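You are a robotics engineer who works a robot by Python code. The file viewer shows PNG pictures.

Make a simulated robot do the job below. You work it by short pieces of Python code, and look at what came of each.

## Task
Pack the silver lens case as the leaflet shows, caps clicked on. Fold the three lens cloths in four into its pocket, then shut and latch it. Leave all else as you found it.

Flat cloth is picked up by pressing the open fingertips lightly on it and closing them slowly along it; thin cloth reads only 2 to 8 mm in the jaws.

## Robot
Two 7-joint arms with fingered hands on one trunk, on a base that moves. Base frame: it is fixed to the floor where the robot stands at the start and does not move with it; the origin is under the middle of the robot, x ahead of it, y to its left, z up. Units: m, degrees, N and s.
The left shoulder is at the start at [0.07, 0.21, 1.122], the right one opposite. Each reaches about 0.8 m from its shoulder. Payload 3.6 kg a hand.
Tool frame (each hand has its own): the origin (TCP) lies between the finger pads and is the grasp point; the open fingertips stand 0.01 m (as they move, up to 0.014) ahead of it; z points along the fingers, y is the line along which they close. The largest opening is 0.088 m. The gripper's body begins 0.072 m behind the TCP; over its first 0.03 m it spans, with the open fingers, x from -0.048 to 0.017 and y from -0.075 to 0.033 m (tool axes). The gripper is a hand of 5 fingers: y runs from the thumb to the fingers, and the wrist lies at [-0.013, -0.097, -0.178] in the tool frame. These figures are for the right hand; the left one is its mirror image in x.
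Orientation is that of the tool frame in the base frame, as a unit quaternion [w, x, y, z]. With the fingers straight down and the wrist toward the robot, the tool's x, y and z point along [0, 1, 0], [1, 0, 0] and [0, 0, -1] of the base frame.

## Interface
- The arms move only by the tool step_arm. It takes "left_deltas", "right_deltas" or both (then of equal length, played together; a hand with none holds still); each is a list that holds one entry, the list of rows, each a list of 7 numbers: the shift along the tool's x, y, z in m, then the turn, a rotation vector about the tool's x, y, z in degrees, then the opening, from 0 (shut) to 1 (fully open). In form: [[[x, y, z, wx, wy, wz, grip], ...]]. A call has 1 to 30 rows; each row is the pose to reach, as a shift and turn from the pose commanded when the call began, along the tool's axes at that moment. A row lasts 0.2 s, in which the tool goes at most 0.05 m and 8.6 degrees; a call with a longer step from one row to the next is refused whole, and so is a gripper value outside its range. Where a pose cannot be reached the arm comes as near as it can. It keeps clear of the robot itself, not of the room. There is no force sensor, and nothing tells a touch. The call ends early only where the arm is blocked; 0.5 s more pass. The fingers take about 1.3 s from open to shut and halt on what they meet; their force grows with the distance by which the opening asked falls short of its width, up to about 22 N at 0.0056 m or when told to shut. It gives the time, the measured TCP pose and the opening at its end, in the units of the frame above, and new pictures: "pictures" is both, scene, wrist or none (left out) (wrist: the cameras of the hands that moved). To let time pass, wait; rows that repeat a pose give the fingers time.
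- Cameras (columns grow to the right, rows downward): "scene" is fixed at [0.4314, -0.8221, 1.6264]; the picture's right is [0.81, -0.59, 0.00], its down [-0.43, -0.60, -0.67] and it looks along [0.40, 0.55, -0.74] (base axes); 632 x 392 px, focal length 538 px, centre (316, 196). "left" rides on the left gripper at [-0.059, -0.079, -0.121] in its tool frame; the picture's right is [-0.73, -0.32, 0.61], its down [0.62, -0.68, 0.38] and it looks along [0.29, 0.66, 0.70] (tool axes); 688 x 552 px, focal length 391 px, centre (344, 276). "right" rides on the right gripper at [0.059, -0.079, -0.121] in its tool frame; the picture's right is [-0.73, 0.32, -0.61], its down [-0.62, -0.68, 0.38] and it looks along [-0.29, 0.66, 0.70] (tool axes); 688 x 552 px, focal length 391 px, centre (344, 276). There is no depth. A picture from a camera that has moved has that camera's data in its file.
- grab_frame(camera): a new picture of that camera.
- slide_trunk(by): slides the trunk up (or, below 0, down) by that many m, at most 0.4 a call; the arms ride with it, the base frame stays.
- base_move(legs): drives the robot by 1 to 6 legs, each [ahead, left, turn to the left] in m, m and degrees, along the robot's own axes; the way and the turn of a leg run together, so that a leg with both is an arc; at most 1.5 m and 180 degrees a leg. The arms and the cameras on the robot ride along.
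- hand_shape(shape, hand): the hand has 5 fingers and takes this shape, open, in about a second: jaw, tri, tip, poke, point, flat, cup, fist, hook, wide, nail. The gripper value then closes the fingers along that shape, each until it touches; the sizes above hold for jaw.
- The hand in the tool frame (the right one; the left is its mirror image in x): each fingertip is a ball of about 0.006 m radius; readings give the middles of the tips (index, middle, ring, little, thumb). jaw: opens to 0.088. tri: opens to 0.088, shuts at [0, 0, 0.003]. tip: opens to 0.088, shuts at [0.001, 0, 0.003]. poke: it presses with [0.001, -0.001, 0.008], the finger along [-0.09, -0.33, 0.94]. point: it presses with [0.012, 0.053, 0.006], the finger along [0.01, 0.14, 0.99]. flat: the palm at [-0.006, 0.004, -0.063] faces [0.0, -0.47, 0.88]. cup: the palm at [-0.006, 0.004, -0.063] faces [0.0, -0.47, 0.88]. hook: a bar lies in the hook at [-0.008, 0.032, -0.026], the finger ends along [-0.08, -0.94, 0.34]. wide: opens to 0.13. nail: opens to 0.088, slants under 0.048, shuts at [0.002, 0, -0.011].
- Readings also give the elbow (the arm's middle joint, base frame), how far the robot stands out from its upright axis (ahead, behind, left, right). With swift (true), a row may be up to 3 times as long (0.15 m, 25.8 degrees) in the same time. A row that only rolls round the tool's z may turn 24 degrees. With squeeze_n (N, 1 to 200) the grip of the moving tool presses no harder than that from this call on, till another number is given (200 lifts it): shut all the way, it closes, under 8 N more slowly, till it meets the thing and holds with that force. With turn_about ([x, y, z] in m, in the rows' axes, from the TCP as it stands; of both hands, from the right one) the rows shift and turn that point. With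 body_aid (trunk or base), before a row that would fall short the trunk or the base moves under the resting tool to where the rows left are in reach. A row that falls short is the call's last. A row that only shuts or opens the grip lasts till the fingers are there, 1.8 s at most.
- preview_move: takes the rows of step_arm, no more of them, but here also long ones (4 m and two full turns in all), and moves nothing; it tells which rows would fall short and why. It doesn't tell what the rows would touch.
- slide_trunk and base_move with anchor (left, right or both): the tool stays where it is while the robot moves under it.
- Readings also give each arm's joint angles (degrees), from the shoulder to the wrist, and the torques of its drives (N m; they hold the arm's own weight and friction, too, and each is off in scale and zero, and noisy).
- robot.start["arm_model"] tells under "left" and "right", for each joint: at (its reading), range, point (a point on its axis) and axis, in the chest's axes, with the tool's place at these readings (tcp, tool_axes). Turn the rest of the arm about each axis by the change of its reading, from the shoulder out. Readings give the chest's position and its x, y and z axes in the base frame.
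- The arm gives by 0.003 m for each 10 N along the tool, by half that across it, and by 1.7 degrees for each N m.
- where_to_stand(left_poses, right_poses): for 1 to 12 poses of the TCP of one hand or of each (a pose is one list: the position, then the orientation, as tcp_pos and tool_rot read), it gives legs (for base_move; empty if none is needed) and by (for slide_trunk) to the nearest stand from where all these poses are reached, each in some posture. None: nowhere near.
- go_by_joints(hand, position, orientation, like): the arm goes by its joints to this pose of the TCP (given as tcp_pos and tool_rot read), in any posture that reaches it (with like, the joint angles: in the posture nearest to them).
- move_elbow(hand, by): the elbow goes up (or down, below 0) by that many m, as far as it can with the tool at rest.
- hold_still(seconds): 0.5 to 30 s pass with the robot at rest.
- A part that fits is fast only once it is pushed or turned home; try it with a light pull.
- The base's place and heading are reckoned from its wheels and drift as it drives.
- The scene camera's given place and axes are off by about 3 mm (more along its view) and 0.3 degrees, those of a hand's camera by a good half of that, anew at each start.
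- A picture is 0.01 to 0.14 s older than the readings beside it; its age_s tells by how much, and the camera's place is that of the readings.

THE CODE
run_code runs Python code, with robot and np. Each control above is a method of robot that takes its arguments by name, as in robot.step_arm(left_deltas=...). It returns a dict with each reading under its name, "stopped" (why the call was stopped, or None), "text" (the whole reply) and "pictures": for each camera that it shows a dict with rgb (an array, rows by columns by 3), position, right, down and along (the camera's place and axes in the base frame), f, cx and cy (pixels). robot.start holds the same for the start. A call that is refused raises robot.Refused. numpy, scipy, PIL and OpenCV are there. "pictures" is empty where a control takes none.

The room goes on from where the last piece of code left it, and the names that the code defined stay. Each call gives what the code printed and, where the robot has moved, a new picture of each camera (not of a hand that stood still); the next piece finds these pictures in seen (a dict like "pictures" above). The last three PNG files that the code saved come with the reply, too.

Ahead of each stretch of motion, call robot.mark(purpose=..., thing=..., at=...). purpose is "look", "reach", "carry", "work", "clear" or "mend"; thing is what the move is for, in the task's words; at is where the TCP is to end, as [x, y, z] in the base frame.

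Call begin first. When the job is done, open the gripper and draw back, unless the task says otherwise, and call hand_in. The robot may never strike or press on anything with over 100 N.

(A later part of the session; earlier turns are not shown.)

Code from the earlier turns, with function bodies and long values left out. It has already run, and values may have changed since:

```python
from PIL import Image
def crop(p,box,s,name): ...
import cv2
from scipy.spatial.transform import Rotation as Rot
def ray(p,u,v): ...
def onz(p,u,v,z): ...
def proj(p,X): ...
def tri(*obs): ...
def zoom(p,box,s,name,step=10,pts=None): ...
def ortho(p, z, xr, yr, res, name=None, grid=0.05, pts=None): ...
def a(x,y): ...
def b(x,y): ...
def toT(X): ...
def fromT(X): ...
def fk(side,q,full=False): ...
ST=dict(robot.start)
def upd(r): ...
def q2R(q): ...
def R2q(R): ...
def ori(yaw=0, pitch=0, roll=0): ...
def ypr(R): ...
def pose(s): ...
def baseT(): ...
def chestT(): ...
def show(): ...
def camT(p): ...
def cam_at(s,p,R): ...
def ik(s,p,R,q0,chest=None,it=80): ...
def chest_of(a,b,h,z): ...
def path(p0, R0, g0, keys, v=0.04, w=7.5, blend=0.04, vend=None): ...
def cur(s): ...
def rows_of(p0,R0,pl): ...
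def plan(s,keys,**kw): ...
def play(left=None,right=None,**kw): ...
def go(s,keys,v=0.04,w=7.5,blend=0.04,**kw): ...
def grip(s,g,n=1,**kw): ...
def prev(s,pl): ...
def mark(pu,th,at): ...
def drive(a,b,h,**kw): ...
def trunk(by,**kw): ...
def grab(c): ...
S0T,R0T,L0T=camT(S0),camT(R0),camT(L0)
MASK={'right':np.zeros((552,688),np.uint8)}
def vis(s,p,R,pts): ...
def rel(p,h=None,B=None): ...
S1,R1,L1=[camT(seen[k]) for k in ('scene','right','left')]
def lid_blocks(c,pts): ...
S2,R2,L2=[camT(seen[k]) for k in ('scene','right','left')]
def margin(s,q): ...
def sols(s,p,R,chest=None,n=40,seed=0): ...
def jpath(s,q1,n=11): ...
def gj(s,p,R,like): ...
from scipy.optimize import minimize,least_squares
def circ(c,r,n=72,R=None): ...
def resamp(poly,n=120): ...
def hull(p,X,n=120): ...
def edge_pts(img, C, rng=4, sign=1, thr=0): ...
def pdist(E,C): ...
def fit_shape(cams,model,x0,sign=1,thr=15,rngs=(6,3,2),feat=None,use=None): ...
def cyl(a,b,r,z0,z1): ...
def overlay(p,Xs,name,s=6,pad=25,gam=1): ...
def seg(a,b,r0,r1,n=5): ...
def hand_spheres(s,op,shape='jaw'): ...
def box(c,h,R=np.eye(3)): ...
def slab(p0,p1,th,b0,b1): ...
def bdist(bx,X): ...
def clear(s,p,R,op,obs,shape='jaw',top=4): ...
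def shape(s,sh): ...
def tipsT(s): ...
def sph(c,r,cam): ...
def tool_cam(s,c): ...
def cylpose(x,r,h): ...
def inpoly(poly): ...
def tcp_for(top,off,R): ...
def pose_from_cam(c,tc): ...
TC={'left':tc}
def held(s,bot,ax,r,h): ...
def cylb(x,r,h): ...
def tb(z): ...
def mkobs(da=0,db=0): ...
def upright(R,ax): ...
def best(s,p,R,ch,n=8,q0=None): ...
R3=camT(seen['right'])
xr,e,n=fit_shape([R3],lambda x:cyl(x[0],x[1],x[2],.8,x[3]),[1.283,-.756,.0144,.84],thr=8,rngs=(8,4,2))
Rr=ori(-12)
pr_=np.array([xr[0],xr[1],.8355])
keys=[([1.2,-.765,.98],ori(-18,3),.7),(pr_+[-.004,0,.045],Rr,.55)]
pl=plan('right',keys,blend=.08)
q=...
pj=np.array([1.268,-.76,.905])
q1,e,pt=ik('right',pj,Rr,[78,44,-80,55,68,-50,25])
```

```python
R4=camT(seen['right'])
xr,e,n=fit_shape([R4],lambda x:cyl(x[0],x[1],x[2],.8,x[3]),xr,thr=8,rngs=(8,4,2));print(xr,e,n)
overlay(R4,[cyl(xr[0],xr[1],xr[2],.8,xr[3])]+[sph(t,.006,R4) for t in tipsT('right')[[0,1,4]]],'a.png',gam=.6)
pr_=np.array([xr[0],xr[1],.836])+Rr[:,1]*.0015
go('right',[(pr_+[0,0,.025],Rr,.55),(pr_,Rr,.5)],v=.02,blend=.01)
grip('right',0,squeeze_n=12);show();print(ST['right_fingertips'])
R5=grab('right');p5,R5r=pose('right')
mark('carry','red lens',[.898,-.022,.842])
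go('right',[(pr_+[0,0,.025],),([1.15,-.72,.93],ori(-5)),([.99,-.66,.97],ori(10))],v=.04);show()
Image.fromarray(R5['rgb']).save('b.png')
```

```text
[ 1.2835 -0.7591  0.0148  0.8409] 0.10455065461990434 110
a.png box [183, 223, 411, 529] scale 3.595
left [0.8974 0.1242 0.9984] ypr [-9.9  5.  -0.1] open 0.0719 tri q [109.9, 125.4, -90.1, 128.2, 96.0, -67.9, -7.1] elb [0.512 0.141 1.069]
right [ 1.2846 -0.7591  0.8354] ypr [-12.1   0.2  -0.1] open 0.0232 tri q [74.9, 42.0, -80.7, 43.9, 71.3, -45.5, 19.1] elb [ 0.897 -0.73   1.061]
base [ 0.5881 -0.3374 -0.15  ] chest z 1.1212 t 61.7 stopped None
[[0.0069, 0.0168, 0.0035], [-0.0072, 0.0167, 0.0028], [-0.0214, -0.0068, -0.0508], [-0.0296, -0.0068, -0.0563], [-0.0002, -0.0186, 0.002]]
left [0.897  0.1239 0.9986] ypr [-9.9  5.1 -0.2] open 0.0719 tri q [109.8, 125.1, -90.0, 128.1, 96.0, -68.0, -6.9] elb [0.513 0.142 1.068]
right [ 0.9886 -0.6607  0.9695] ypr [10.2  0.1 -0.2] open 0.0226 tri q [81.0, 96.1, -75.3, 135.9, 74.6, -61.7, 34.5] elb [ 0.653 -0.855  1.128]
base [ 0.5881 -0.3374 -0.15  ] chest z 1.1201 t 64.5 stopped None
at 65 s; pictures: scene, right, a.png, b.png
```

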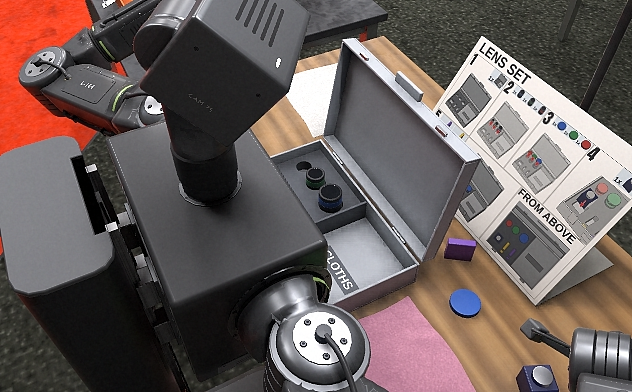

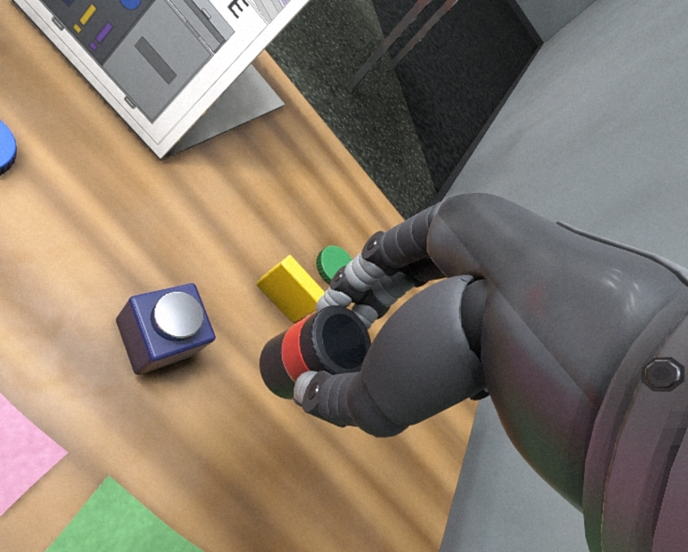

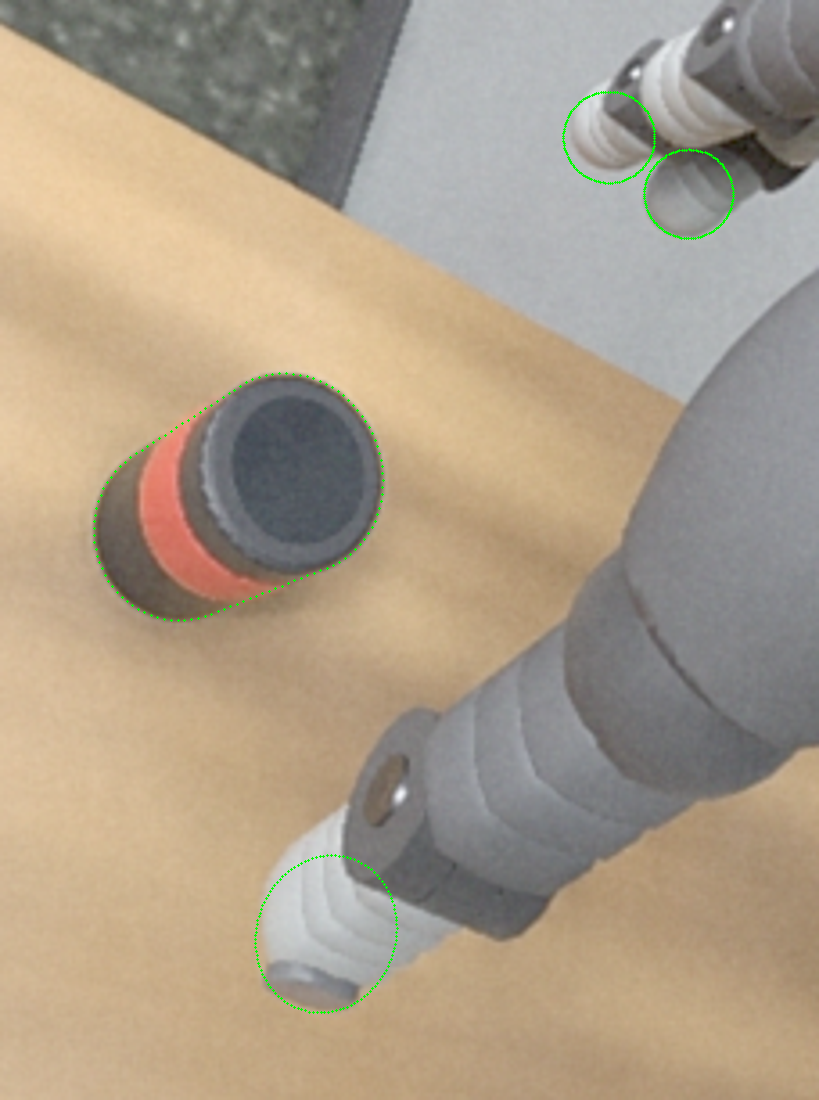

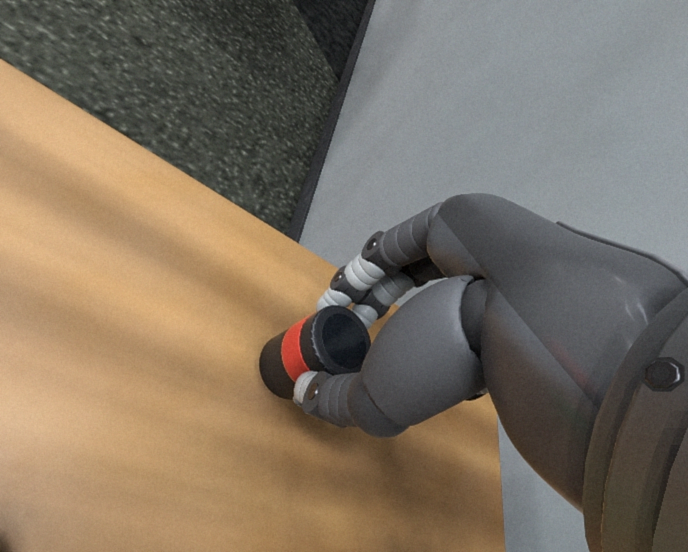

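```python
R6=camT(seen['right']);p,R=pose('right')
user=inpoly([(250,340),(300,318),(318,312),(330,300),(356,305),(356,318),(330,330),(296,375),(292,402),(250,402)])
b0=p+R@(R5r.T@(np.array([xr[0],xr[1],.8])-p5))
pf=lambda x:cylb([x[0],x[1],b0[2],x[2],x[3]],.0147,.041)
R5x=dict(R6);R5x['rgb']=R5['rgb']
x,e,n=fit_shape([R5x],pf,[b0[0],b0[1],0,0],thr=8,rngs=(7,4,2),use=user);print(x-np.r_[b0[:2],0,0],np.degrees(x[2:4]),e,n)
botr=R.T@(np.r_[x[:2],b0[2]]-p);axr=R.T@Rot.from_rotvec([x[2],x[3],0]).as_matrix()[:,2];print(botr,axr)
X=held('right',botr,axr,.0147,.041);overlay(R6,[X,X[72:]],'a.png',gam=.6)
mark('carry','red lens',[.83,-.42,.97])
drive(.43,-.10,0);show()
Rh=ori(15);ph=np.array([.90,-.024,.8058])-Rh@botr
pl=plan('right',[([.85,-.15,.94],ori(20)),(ph+[0,0,.065],Rh)],blend=.08)
print(prev('right',pl+path(ph+[0,0,.065],Rh,0,[(ph,)])))
q=ST['right_joint angles']
for P_,R_,g in pl+[(ph,Rh,0)]: q,e,pt=ik('right',P_,R_,q);print(P_.round(3),q.round(0),pt[3].round(2),round(e,4))
```

```text
[ 0.0045  0.0006 -0.0132 -0.1161] [-0.7583 -6.6548] 0.22689783804242594 54
[-0.0003  0.0034  0.0354] [ 0.0293 -0.1104 -0.9935]
a.png box [233, 285, 392, 422] scale 6
left [0.7354 0.3677 0.9984] ypr [-9.7  5.  -0.1] open 0.0719 tri q [109.8, 125.1, -90.0, 128.0, 96.0, -68.0, -6.9] elb [0.352 0.382 1.068]
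right [ 0.8318 -0.4164  0.9699] ypr [10.5 -0.  -0.2] open 0.0223 tri q [81.0, 96.0, -75.3, 135.8, 74.8, -61.8, 34.4] elb [ 0.498 -0.613  1.128]
base [ 0.4289 -0.0946  0.45  ] chest z 1.1201 t 67.0 stopped None
every row is in reach
right fingertips at the last pose, as now bent (base frame): [[0.901, -0.145, 0.838], [0.902, -0.16, 0.838], [0.883, -0.175, 0.896], [0.884, -0.185, 0.9], [0.866, -0.155, 0.838]]
[ 0.833 -0.397  0.968] [ 81.  93. -75. 137.  73. -63.  38.] [ 0.51 -0.61  1.13] 0.0
[ 0.836 -0.36   0.964] [ 81.  87. -76. 139.  68. -66.  45.] [ 0.55 -0.61  1.12] 0.0
[ 0.838 -0.322  0.959] [ 80.  79. -76. 141.  64. -70.  52.] [ 0.58 -0.6   1.11] 0.0
[ 0.841 -0.284  0.955] [ 80.  71. -77. 141.  61. -74.  58.] [ 0.62 -0.58  1.11] 0.0
[ 0.843 -0.246  0.951] [ 80.  63. -78. 140.  58. -78.  63.] [ 0.66 -0.56  1.1 ] 0.0
[ 0.846 -0.208  0.946] [ 82.  55. -80. 139.  55. -80.  67.] [ 0.7  -0.54  1.1 ] 0.0002
[ 0.851 -0.173  0.941] [ 86.  47. -86. 136.  54. -80.  72.] [ 0.73 -0.51  1.11] 0.0
[ 0.858 -0.137  0.935] [ 88.  39. -90. 131.  52. -80.  76.] [ 0.75 -0.47  1.11] 0.0
[ 0.869 -0.099  0.926] [ 90.  31. -94. 125.  52. -80.  81.] [ 0.78 -0.43  1.12] 0.0
[ 0.882 -0.064  0.917] [ 89.  23. -94. 118.  51. -80.  83.] [ 0.79 -0.4   1.12] 0.0
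[ 0.892 -0.038  0.91 ] [ 89.  18. -95. 112.  50. -80.  84.] [ 0.8  -0.37  1.11] 0.0
[ 0.897 -0.025  0.906] [ 88.  15. -95. 109.  50. -80.  85.] [ 0.8  -0.35  1.11] 0.0
[ 0.897 -0.025  0.841] [  82.   14. -101.  106.   42.  -75.   87.] [ 0.8  -0.35  1.08] 0.0001
at 67 s; pictures: scene, right, left, a.png
```

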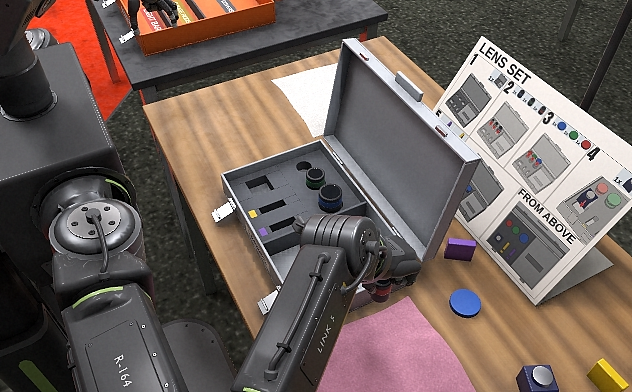

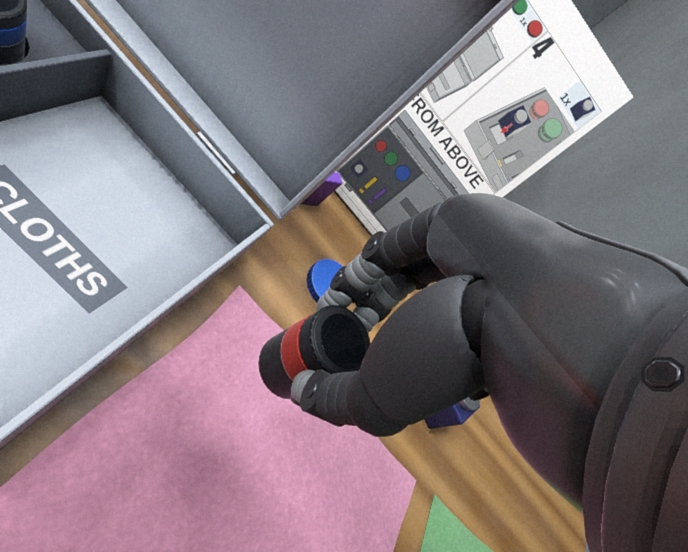

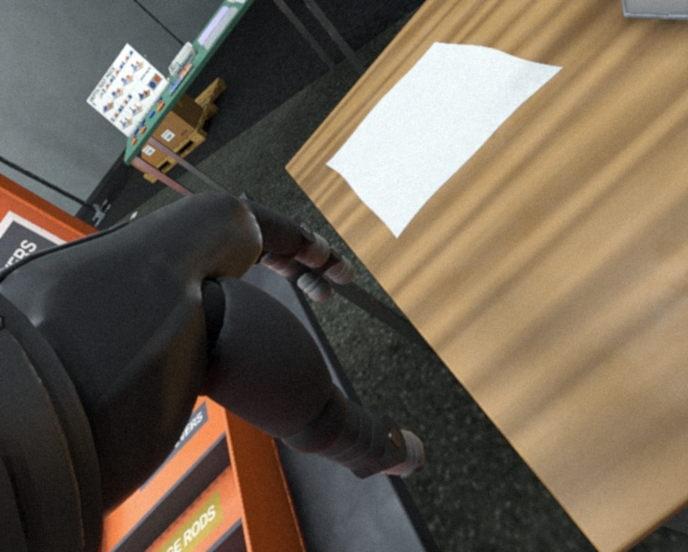

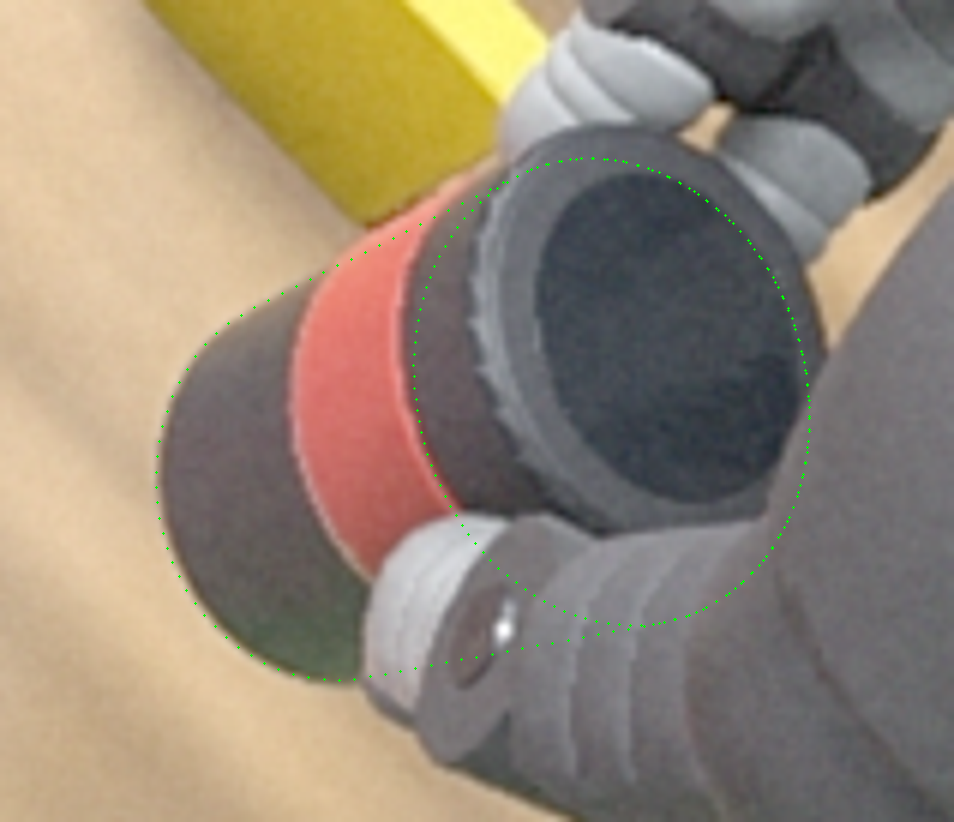

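```python
R7=camT(seen['right']);p,R=pose('right')
E=np.array([(250,310),(200,352),(162,440),(163,520),(192,590),(250,660),(330,685),(545,148),(610,122),(690,145),(760,195),(815,300),(826,350)])/6+[233,285]-.5
def fit_pts(c,E,model,x0):
    r=least_squares(lambda y:pdist(np.array(E,float),hull(c,model(y),200)),x0,x_scale=1e-3);return r.x,np.abs(r.fun).max()
b0=p+R@(R5r.T@(np.array([xr[0],xr[1],.8])-p5))
pf=lambda x:cylb([x[0],x[1],b0[2],x[2],x[3]],.0147,.041)
x,e=fit_pts(R7,E,pf,[b0[0],b0[1],0,0]);print(x-np.r_[b0[:2],0,0],np.degrees(x[2:4]),e)
user=inpoly([(250,340),(285,322),(318,312),(330,300),(356,305),(375,335),(360,335),(330,330),(296,375),(288,402),(250,402)])
x,e,n=fit_shape([R7],pf,x,thr=8,rngs=(2,1.5),use=user);print(x-np.r_[b0[:2],0,0],np.degrees(x[2:4]),e,n)
botr=R.T@(np.r_[x[:2],b0[2]]-p);axr=R.T@Rot.from_rotvec([x[2],x[3],0]).as_matrix()[:,2];print(botr,axr)
X=held('right',botr,axr,.0147,.041);overlay(R7,[X,X[72:]],'a.png',gam=.6)
print(onz(R7,273,222,.854))
```

```text
[0.0037 0.0008 0.001  0.0157] [0.0566 0.8987] 0.6448911510406082
[ 0.0037  0.0011 -0.0076  0.0088] [-0.4374  0.5014] 0.1102139104844861 69
[0.0003 0.0026 0.0354] [ 0.0031  0.0099 -0.9999]
a.png box [233, 279, 395, 423] scale 6
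[ 0.961  -0.3558  0.854 ]
at 67 s; pictures: a.png
```

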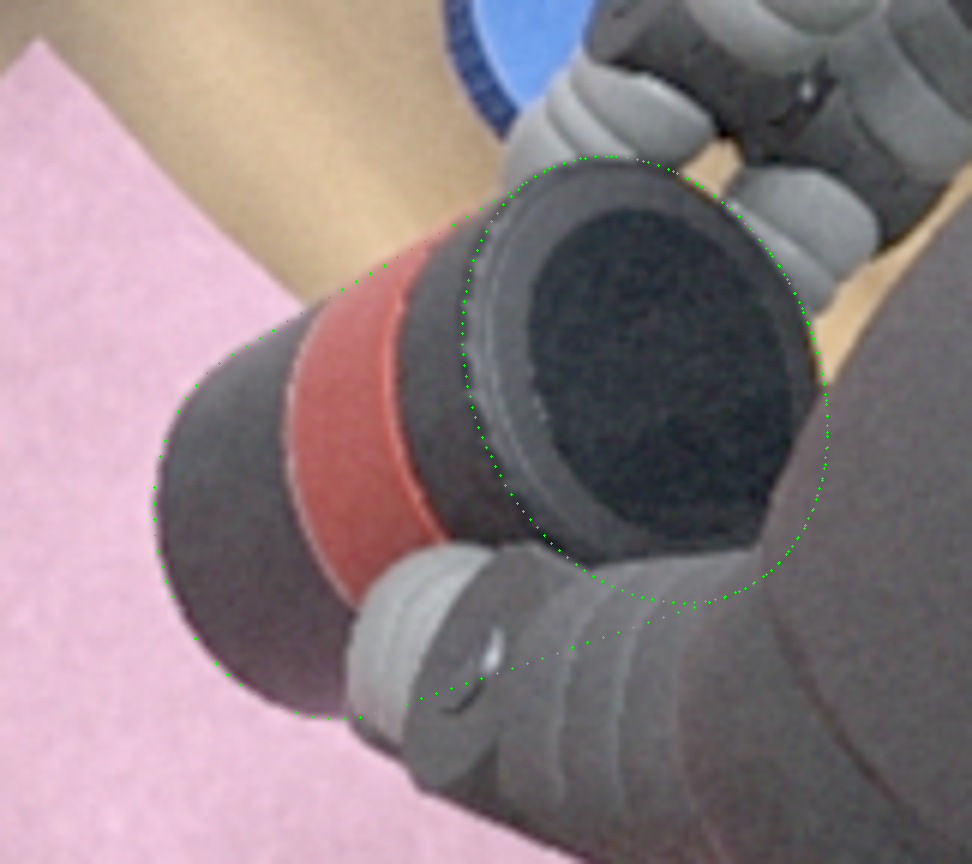

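```python
OBS=mkobs(.003,-.002)
Rh=ori(20);ph=np.array([.9005,-.0235,.8058])-Rh@botr
mark('carry','red lens',ph)
go('right',[([.86,-.15,.94],ori(24)),(ph+[0,0,.075],Rh),(ph+[0,0,.046],Rh)],blend=.08);show()
R8=grab('right');p,R=pose('right');print(p+R@botr)
X=held('right',botr,axr,.0147,.041)
overlay(R8,[X,circ([.9005,-.0235,.83],.016)],'a.png',gam=.6)
```

```text
left [0.7361 0.368  0.9981] ypr [-9.7  5.  -0.1] open 0.0719 tri q [109.8, 125.2, -89.9, 128.2, 96.1, -68.1, -6.8] elb [0.351 0.382 1.068]
right [ 0.8997 -0.0256  0.8867] ypr [19.9 -0.1  0.2] open 0.022 tri q [94.9, 15.1, -105.0, 109.4, 51.6, -68.7, 86.3] elb [ 0.802 -0.356  1.139]
base [ 0.4289 -0.0946  0.45  ] chest z 1.12 t 70.8 stopped None
[ 0.9019 -0.0243  0.8513]
a.png box [207, 279, 395, 433] scale 5.851
at 71 s; pictures: scene, right, a.png
```

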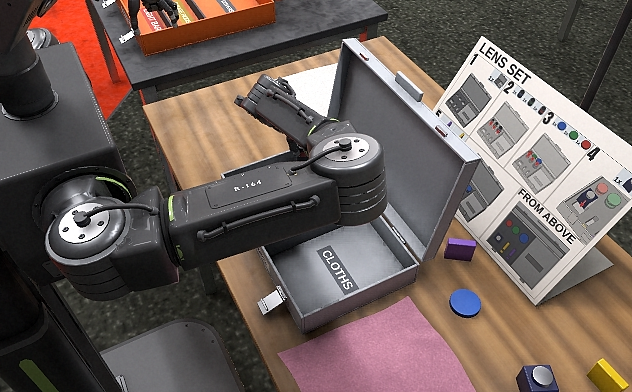

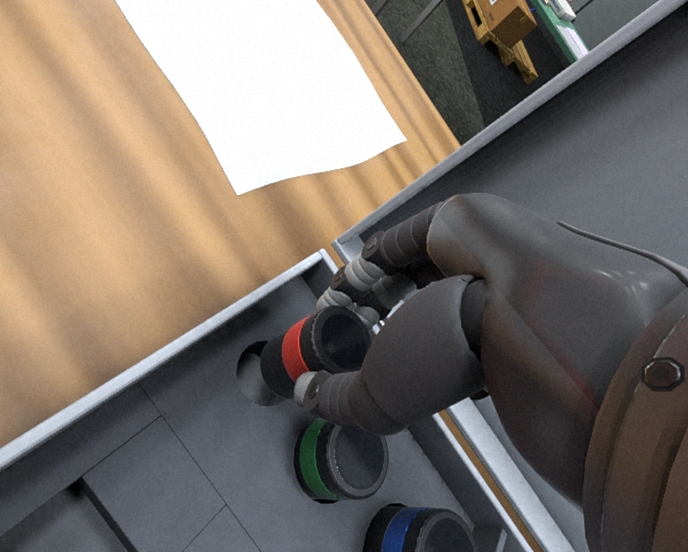

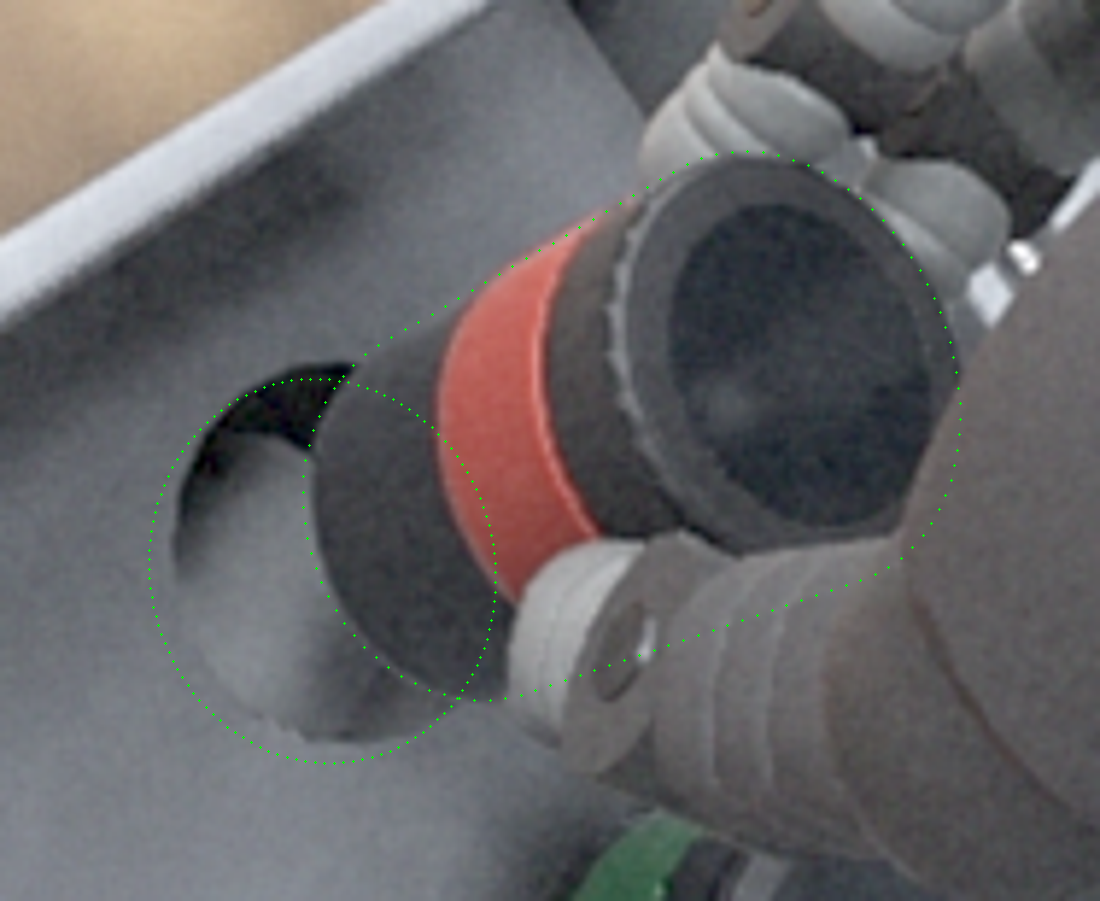

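```python
p,R=pose('right');pc,Rc=cur('right')
E=np.array([(350,363),(290,373),(235,402),(192,460),(175,540),(182,600),(215,680),(290,735),(350,743),(410,738)])/5.851+[207,279]-.5
xh,e=fit_pts(R8,E,lambda x:circ([x[0],x[1],.83],x[2]),[.903,-.0235,.016]);print(xh,e)
xh1,e,n=fit_shape([R8],lambda x:circ([x[0],x[1],.83],x[2]),xh,thr=4,rngs=(2,1.5),use=inpoly([(230,335),(266,335),(260,360),(258,385),(280,402),(280,415),(230,415)]));print(xh1,e,n)
b0=p+R@botr
x,e,n=fit_shape([R8],lambda x:cylb([x[0],x[1],b0[2],x[2],x[3]],.0147,.041),[b0[0],b0[1],0,0],thr=5,rngs=(3,1.5),use=inpoly([(255,352),(270,338),(285,322),(318,312),(330,300),(356,305),(375,335),(360,335),(330,330),(296,375),(288,402),(255,402)]));print(x-np.r_[b0[:2],0,0],np.degrees(x[2:]),e,n)
botr=R.T@(np.r_[x[:2],b0[2]]-p)
d=np.r_[xh1[:2]-x[:2],0];print(d)
go('right',[(pc+d+[0,0,.8345-b0[2]],)],v=.012);show()
R9=grab('right');p,R=pose('right');print(p+R@botr)
X=held('right',botr,axr,.0147,.041)
overlay(R9,[X,circ([*xh1[:2],.83],xh1[2])],'a.png',gam=.6)
```

```text
[ 0.903  -0.0238  0.0162] 0.7551229691804171
[ 0.9031 -0.0236  0.0161] 0.13862099180428197 53
[ 0.0007 -0.0007 -0.0066 -0.0014] [-0.3761 -0.0776] 0.2616811955323237 52
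[0.0004 0.0015 0.    ]
left [0.7361 0.3679 0.9981] ypr [-9.7  5.  -0.1] open 0.0719 tri q [109.9, 125.1, -89.7, 128.2, 96.2, -68.3, -6.8] elb [0.352 0.382 1.067]
right [ 0.9002 -0.0243  0.8701] ypr [19.9 -0.1  0.1] open 0.022 tri q [94.1, 14.2, -107.1, 108.5, 49.9, -67.3, 87.8] elb [ 0.804 -0.351  1.132]
base [ 0.4289 -0.0946  0.45  ] chest z 1.1188 t 71.8 stopped None
[ 0.9032 -0.0238  0.8347]
a.png box [226, 279, 397, 428] scale 6
at 72 s; pictures: scene, right, a.png
```

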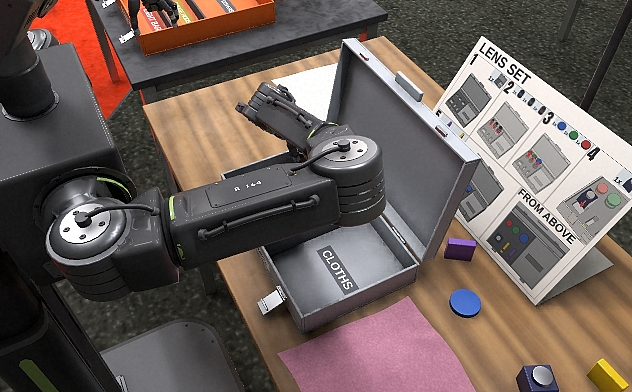

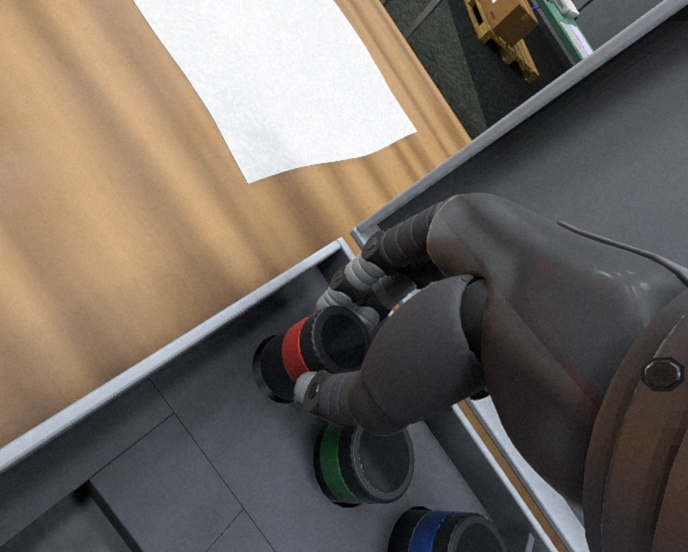

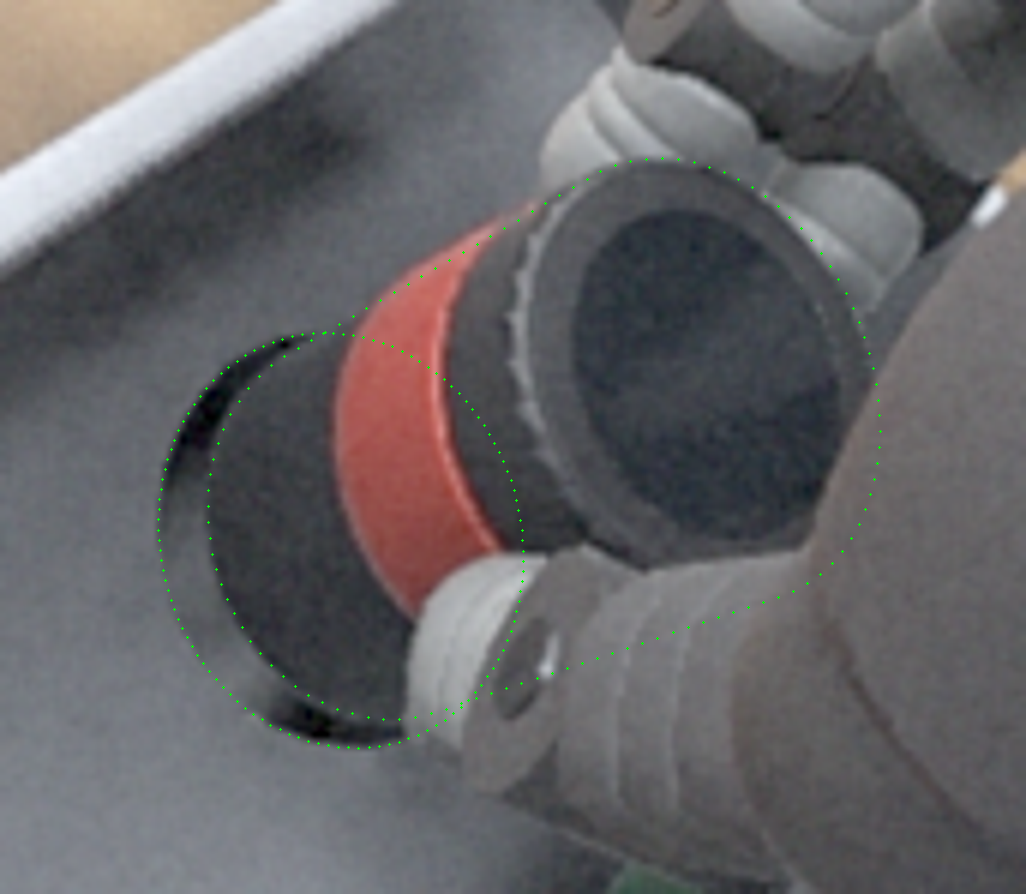

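```python
pc,Rc=cur('right')
go('right',[(pc+[0,0,-.0287],)],v=.007);show()
R10=grab('right');p,R=pose('right');print(p+R@botr)
X=held('right',botr,axr,.0147,.041)
overlay(R10,[X,circ([*xh1[:2],.83],xh1[2])],'a.png',gam=.6)
for nm,x0,cs in (('blue',[1.012,-.436,.027,.809],(R1,R2,S0T)),('green',[1.187,-.673,.023,.809],(R1,R2)),('red',[1.137,-.773,.019,.809],(R1,R2,R3))):
    for c in cs:
        x,e,n=fit_shape([c],lambda x:cyl(x[0],x[1],x[2],.8,x[3]),x0,thr=15,sign=0,rngs=(5,3,2));print(nm,x,e,n)
x,e,n=fit_shape([R2],lambda x:cyl(x[0],x[1],x[2],.8,x[3]),[1.012,-.436,.027,.809],thr=15,sign=0,rngs=(5,3,2))
overlay(R2,[cyl(x[0],x[1],x[2],.8,x[3])],'b.png',s=9)
zoom(R0T,(435,140,485,195),16,'c.png')
```

```text
left [0.7362 0.368  0.998 ] ypr [-9.7  5.  -0.1] open 0.0719 tri q [109.9, 125.1, -89.7, 128.2, 96.2, -68.3, -6.8] elb [0.352 0.382 1.067]
right [ 0.8997 -0.0244  0.8411] ypr [19.9 -0.1  0.2] open 0.022 tri q [90.5, 13.7, -108.8, 107.0, 45.6, -66.3, 89.0] elb [ 0.804 -0.349  1.112]
base [ 0.4289 -0.0946  0.45  ] chest z 1.1188 t 73.7 stopped None
[ 0.9026 -0.0238  0.8057]
a.png box [234, 280, 397, 423] scale 6
blue [ 1.0171 -0.4364  0.0267  0.8004] 0.08747457130463977 120
blue [ 1.0151 -0.4369  0.0264  0.8022] 0.06919167744620143 120
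blue [ 1.0109 -0.4289  0.0265  0.8006] 0.0973372760879306 119
green [ 1.1861 -0.6702  0.0218  0.8096] 0.1317788988581967 116
green [ 1.1947 -0.6769  0.0223  0.8008] 0.09219777566246536 120
red [ 1.1365 -0.7708  0.0178  0.8096] 0.07398409894424035 118
red [ 1.1432 -0.7793  0.0185  0.8008] 0.06681668567319668 120
red [ 1.139  -0.776   0.018   0.8098] 0.12431998681140147 114
b.png box [0, 390, 100, 502] scale 9
at 74 s; pictures: scene, right, a.png, b.png, c.png
```

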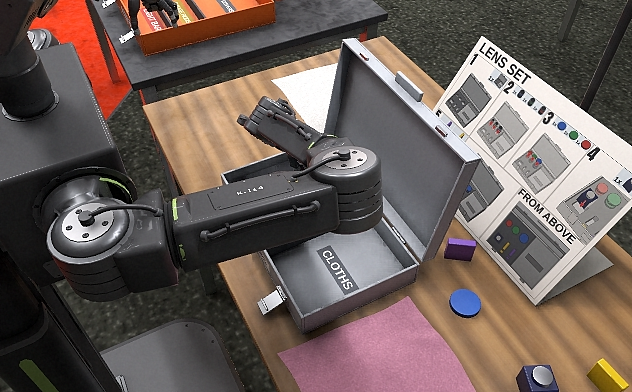

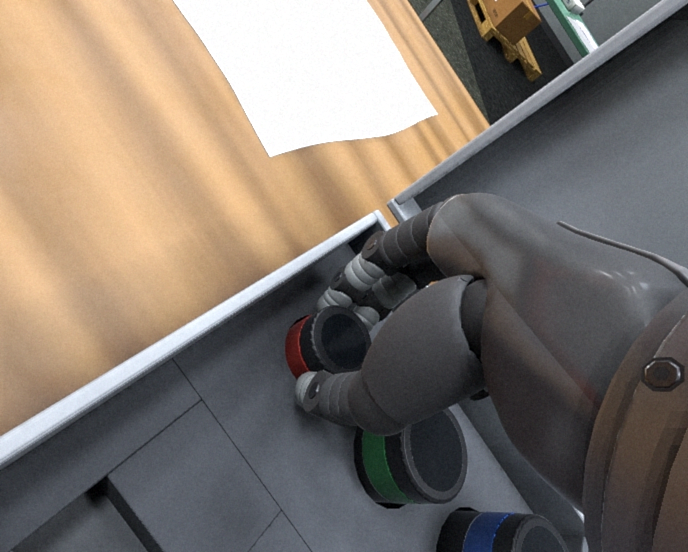

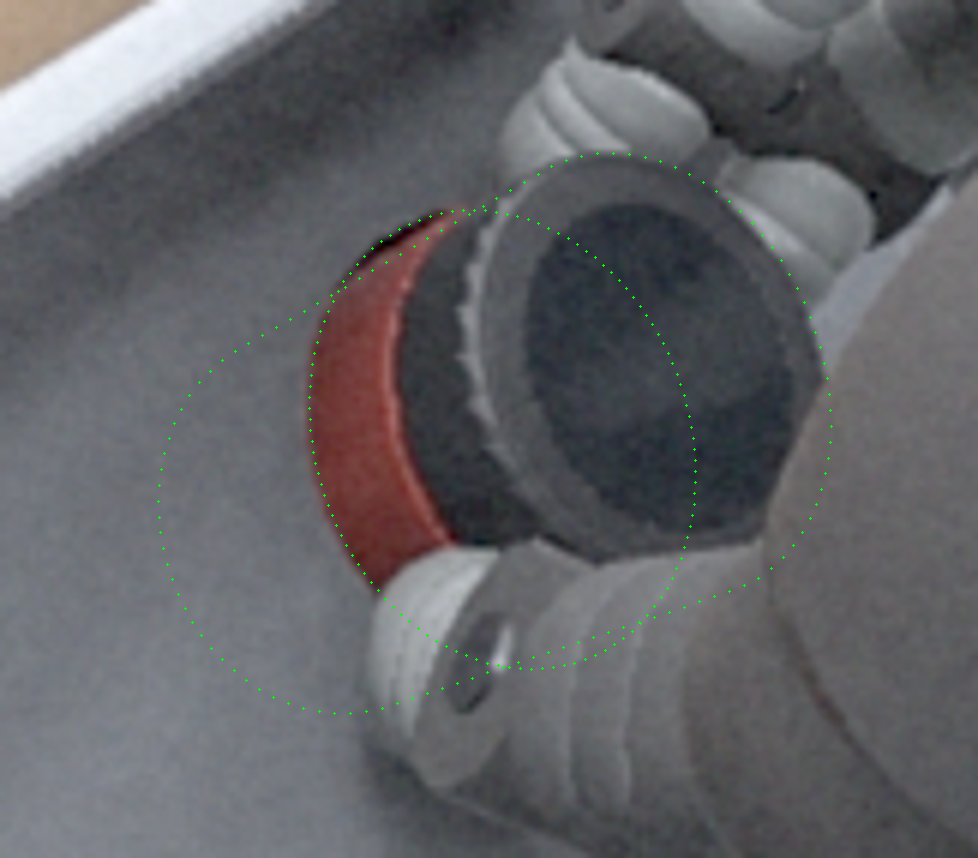

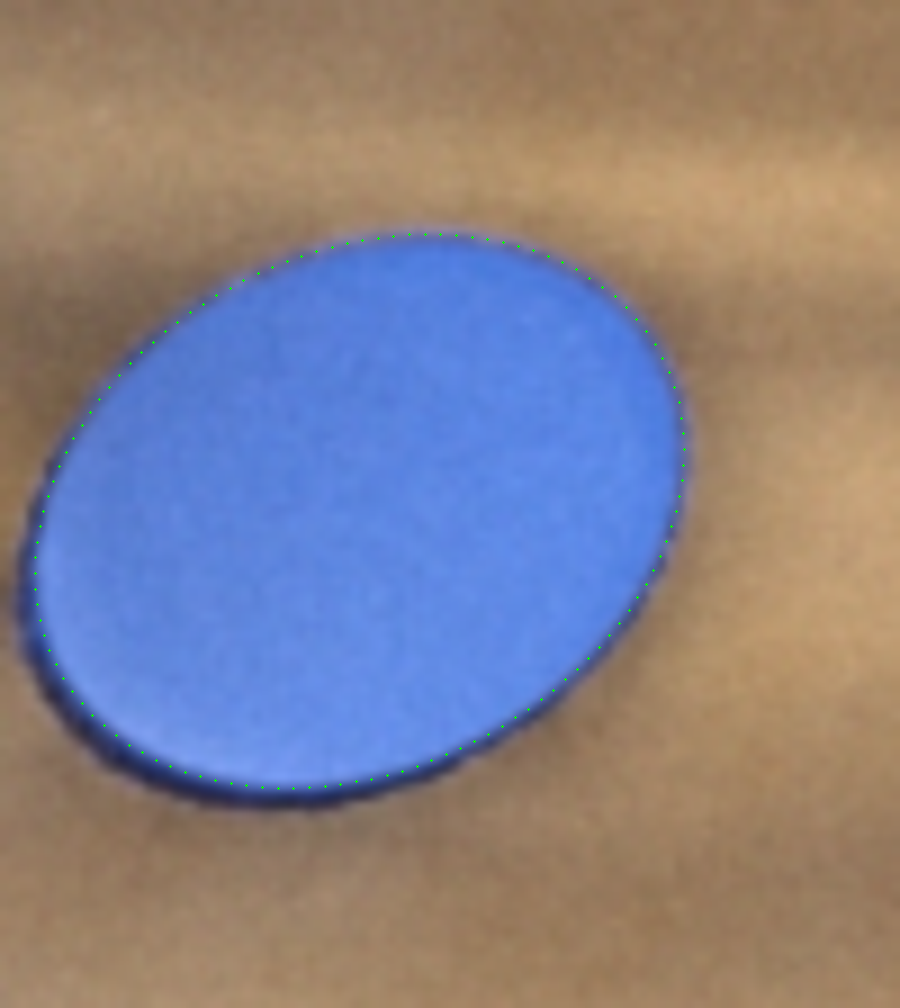

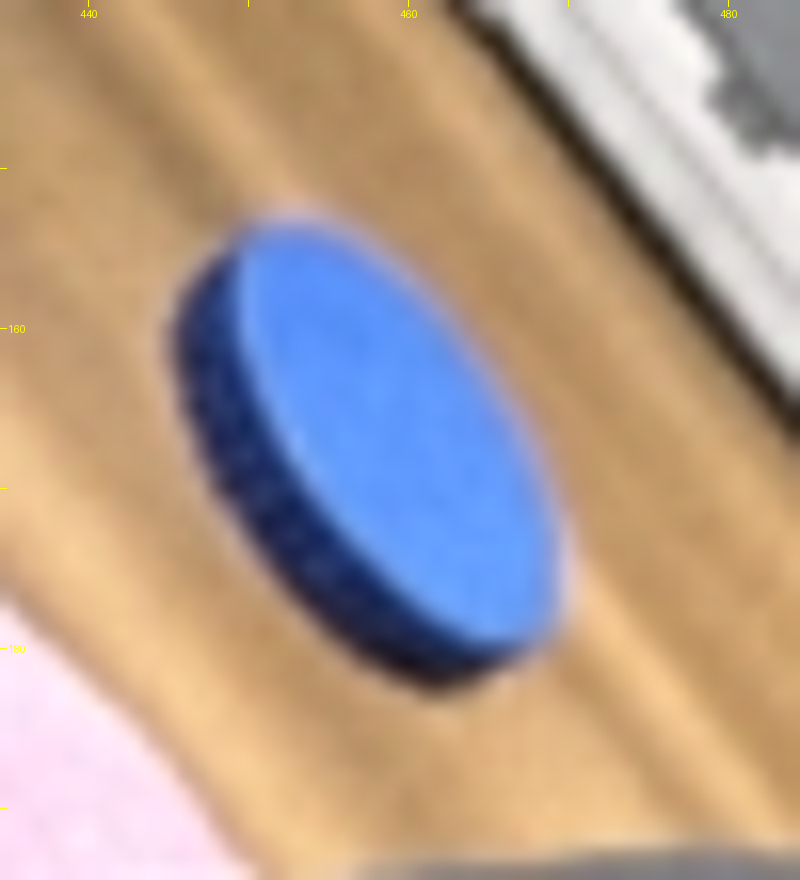

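```python
pc,Rc=cur('right')
Rcap=ori(18);pcap=np.array([1.012,-.436,.8095])
keys=[(pc+[0,0,.035],Rc,.45),([.875,-.12,.925],ori(24),.6),([.87,-.36,.91],ori(24),.8),([.97,-.445,.88],Rcap,.8),(pcap+[-.005,0,.04],Rcap,.8)]
pl=path(pc,Rc,.45,keys,blend=.06);t=prev('right',pl+[(pcap,Rcap,.8)]);cl=[clear('right',P_,R_,g*.088,OBS,'tri',1)[0] for P_,R_,g in pl[1:]];print(t,min(cl))
if 'every row' in t and min(cl)[0]>.008:
    mark('clear','red lens',pc+[0,0,.035])
    grip('right',.45)
    mark('reach','blue cap',pcap)
    play(right=pl);show()
```

```text
every row is in reach
right fingertips at the last pose, as now bent (base frame): [[0.955, -0.568, 0.806], [0.958, -0.583, 0.806], [0.939, -0.599, 0.864], [0.94, -0.609, 0.868], [0.922, -0.581, 0.806]] (0.0194, 'fingers', 'lidR')
left [0.7361 0.3672 0.9985] ypr [-9.7  5.  -0.1] open 0.0719 tri q [109.8, 125.2, -89.9, 128.1, 96.1, -68.1, -6.9] elb [0.352 0.382 1.068]
right [ 1.0081 -0.4377  0.8493] ypr [17.9 -0.   0. ] open 0.0716 tri q [98.0, 64.1, -117.7, 90.2, 85.9, -32.8, 12.1] elb [ 0.658 -0.568  1.128]
base [ 0.4289 -0.0946  0.45  ] chest z 1.1197 t 79.8 stopped None
at 80 s; pictures: scene, right
```

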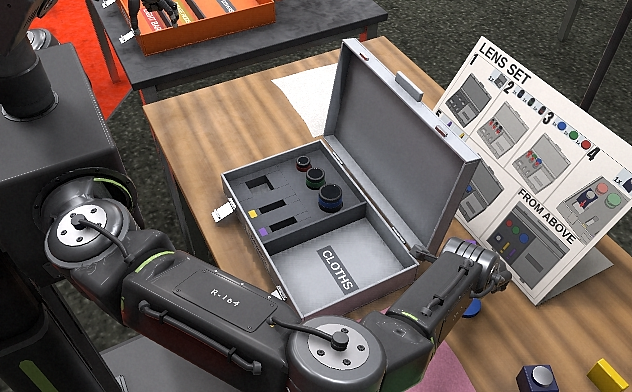

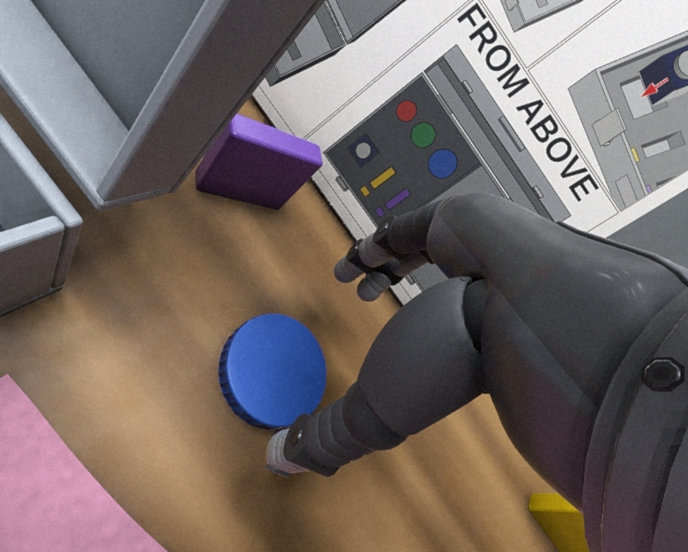

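```python
R11c=camT(seen['right'])
def chroma(k):
    def f(im):
        s=im.sum(2)+25;return (-(im[...,k]/s)*400)[...,None]
    return f
def nohand(s,d=4):
    M=cv2.dilate(MASK[s],np.ones((2*d+1,2*d+1),np.uint8))
    return lambda c,e:M[np.clip(e[:,1].astype(int),0,551),np.clip(e[:,0].astype(int),0,687)]==0
xc,e,n=fit_shape([R11c],lambda x:cyl(x[0],x[1],x[2],.8,x[3]),[1.012,-.436,.026,.81],thr=10,rngs=(10,5,2),feat=chroma(2),use=lambda c,e:e[:,0]+e[:,1]*1.3<835);print(xc,e,n)
overlay(R11c,[cyl(xc[0],xc[1],xc[2],.8,xc[3]),circ([xc[0],xc[1],xc[3]],xc[2])],'a.png')
print(ST['right_fingertips'])
```

```text
[ 1.0102 -0.4356  0.0261  0.8087] 0.16802795649294355 98
a.png box [193, 288, 351, 453] scale 6
[[0.008, 0.0409, 0.0037], [-0.0066, 0.0413, 0.0028], [-0.0206, -0.0052, -0.0476], [-0.0304, -0.006, -0.0515], [-0.0002, -0.0424, 0.0041]]
at 80 s; pictures: a.png
```

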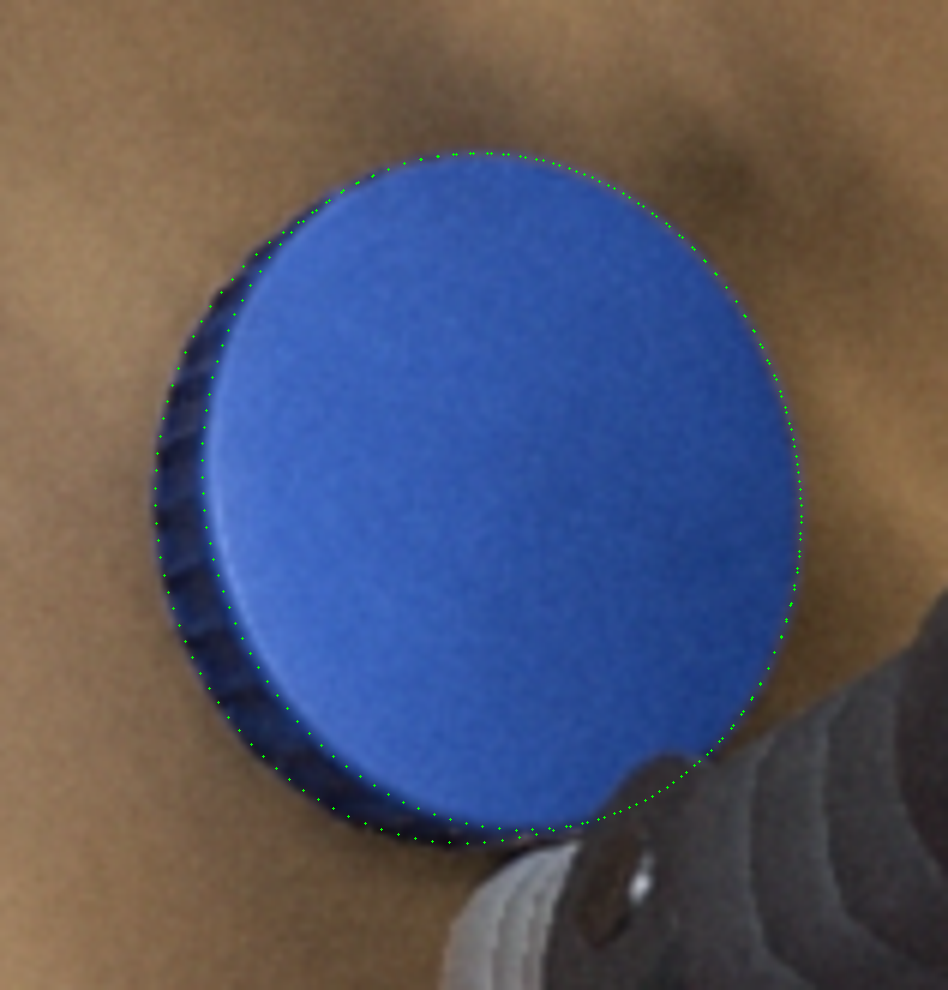

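```python
pcap=np.array([xc[0],xc[1],.8092])-Rcap[:,1]*.001
go('right',[(pcap+[0,0,.015],Rcap,.75),(pcap,Rcap,.72)],v=.015,blend=.008)
grip('right',0,squeeze_n=12);show();print(ST['right_fingertips'])
R12=grab('right');p12,R12r=pose('right')
mark('carry','blue cap',[.903,-.141,.868])
go('right',[(pcap+[0,0,.025],),([.97,-.445,.875],)],v=.03);show();print(ST['right_fingertips'])
Image.fromarray(R12['rgb']).save('b.png')
```

```text
left [0.7359 0.3674 0.9984] ypr [-9.7  5.  -0.1] open 0.0719 tri q [109.8, 125.2, -89.9, 128.1, 96.1, -68.0, -6.9] elb [0.352 0.382 1.068]
right [ 1.0107 -0.4368  0.8099] ypr [17.9  0.2 -0. ] open 0.0545 tri q [92.3, 61.7, -117.9, 86.7, 84.3, -27.4, 12.8] elb [ 0.67  -0.562  1.113]
base [ 0.429  -0.0946  0.45  ] chest z 1.1197 t 82.0 stopped None
[[0.0071, 0.0298, 0.004], [-0.0066, 0.0315, 0.003], [-0.021, -0.0057, -0.046], [-0.0317, -0.0068, -0.0516], [-0.0006, -0.0332, 0.0033]]
left [0.7362 0.3671 0.9985] ypr [-9.7  5.  -0.1] open 0.0719 tri q [109.8, 125.2, -90.0, 128.1, 96.1, -68.0, -6.9] elb [0.352 0.382 1.068]
right [ 0.9709 -0.4456  0.8745] ypr [17.9 -0.   0. ] open 0.0438 tri q [102.3, 72.4, -117.2, 100.1, 82.1, -37.7, 14.3] elb [ 0.618 -0.588  1.132]
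base [ 0.429  -0.0946  0.45  ] chest z 1.1202 t 83.8 stopped None
[[0.0082, 0.0267, 0.0032], [-0.0074, 0.0257, 0.0025], [-0.0213, -0.0056, -0.0547], [-0.0311, -0.0064, -0.0581], [-0.0003, -0.032, 0.0017]]
at 84 s; pictures: scene, right, b.png
```

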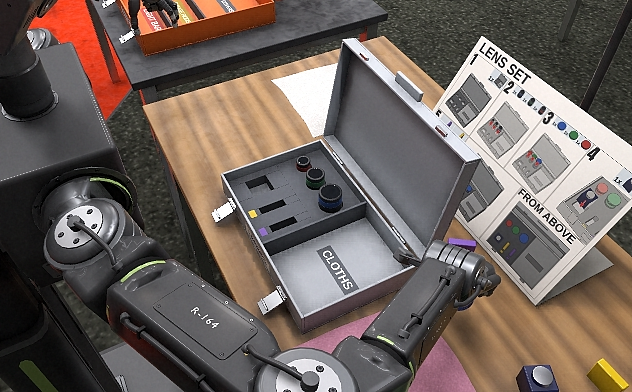

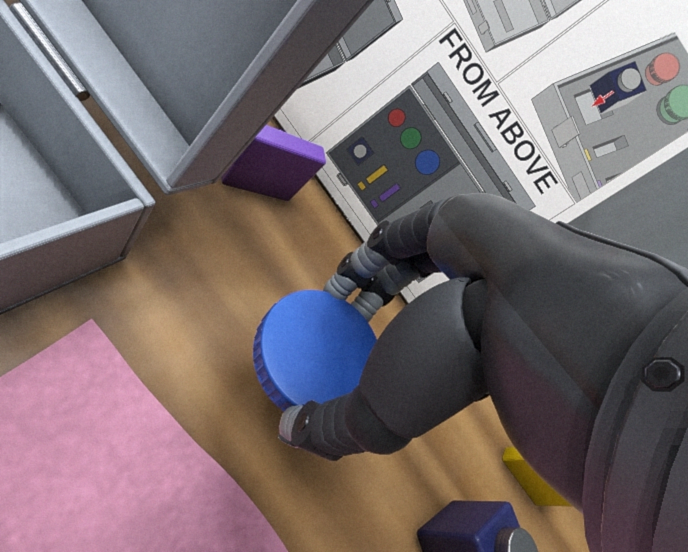

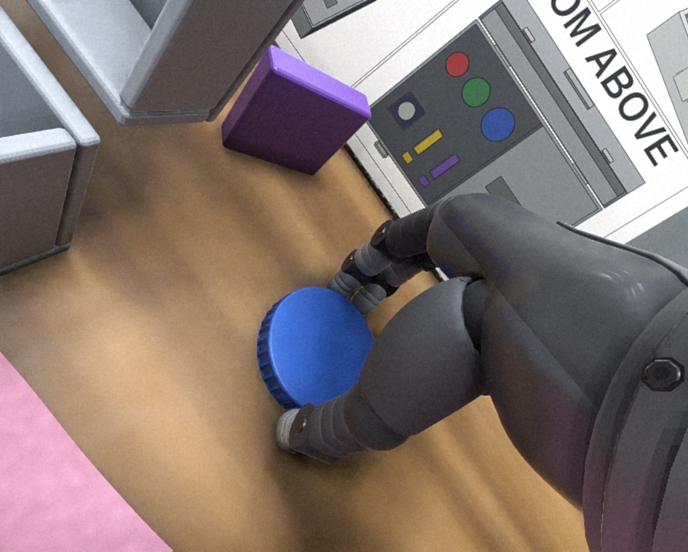

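```python
R13=camT(seen['right']);p,R=pose('right')
zoom(R13,(235,270,395,440),6.5,'a.png')
zoom(R12,(235,270,395,440),6.5,'b.png')
print(proj(R13,tipsT('right')[[0,1,4]]))
```

```text
[[333.9692 292.8073]
 [359.8559 315.3358]
 [296.0905 428.6256]]
at 84 s; pictures: a.png, b.png
```

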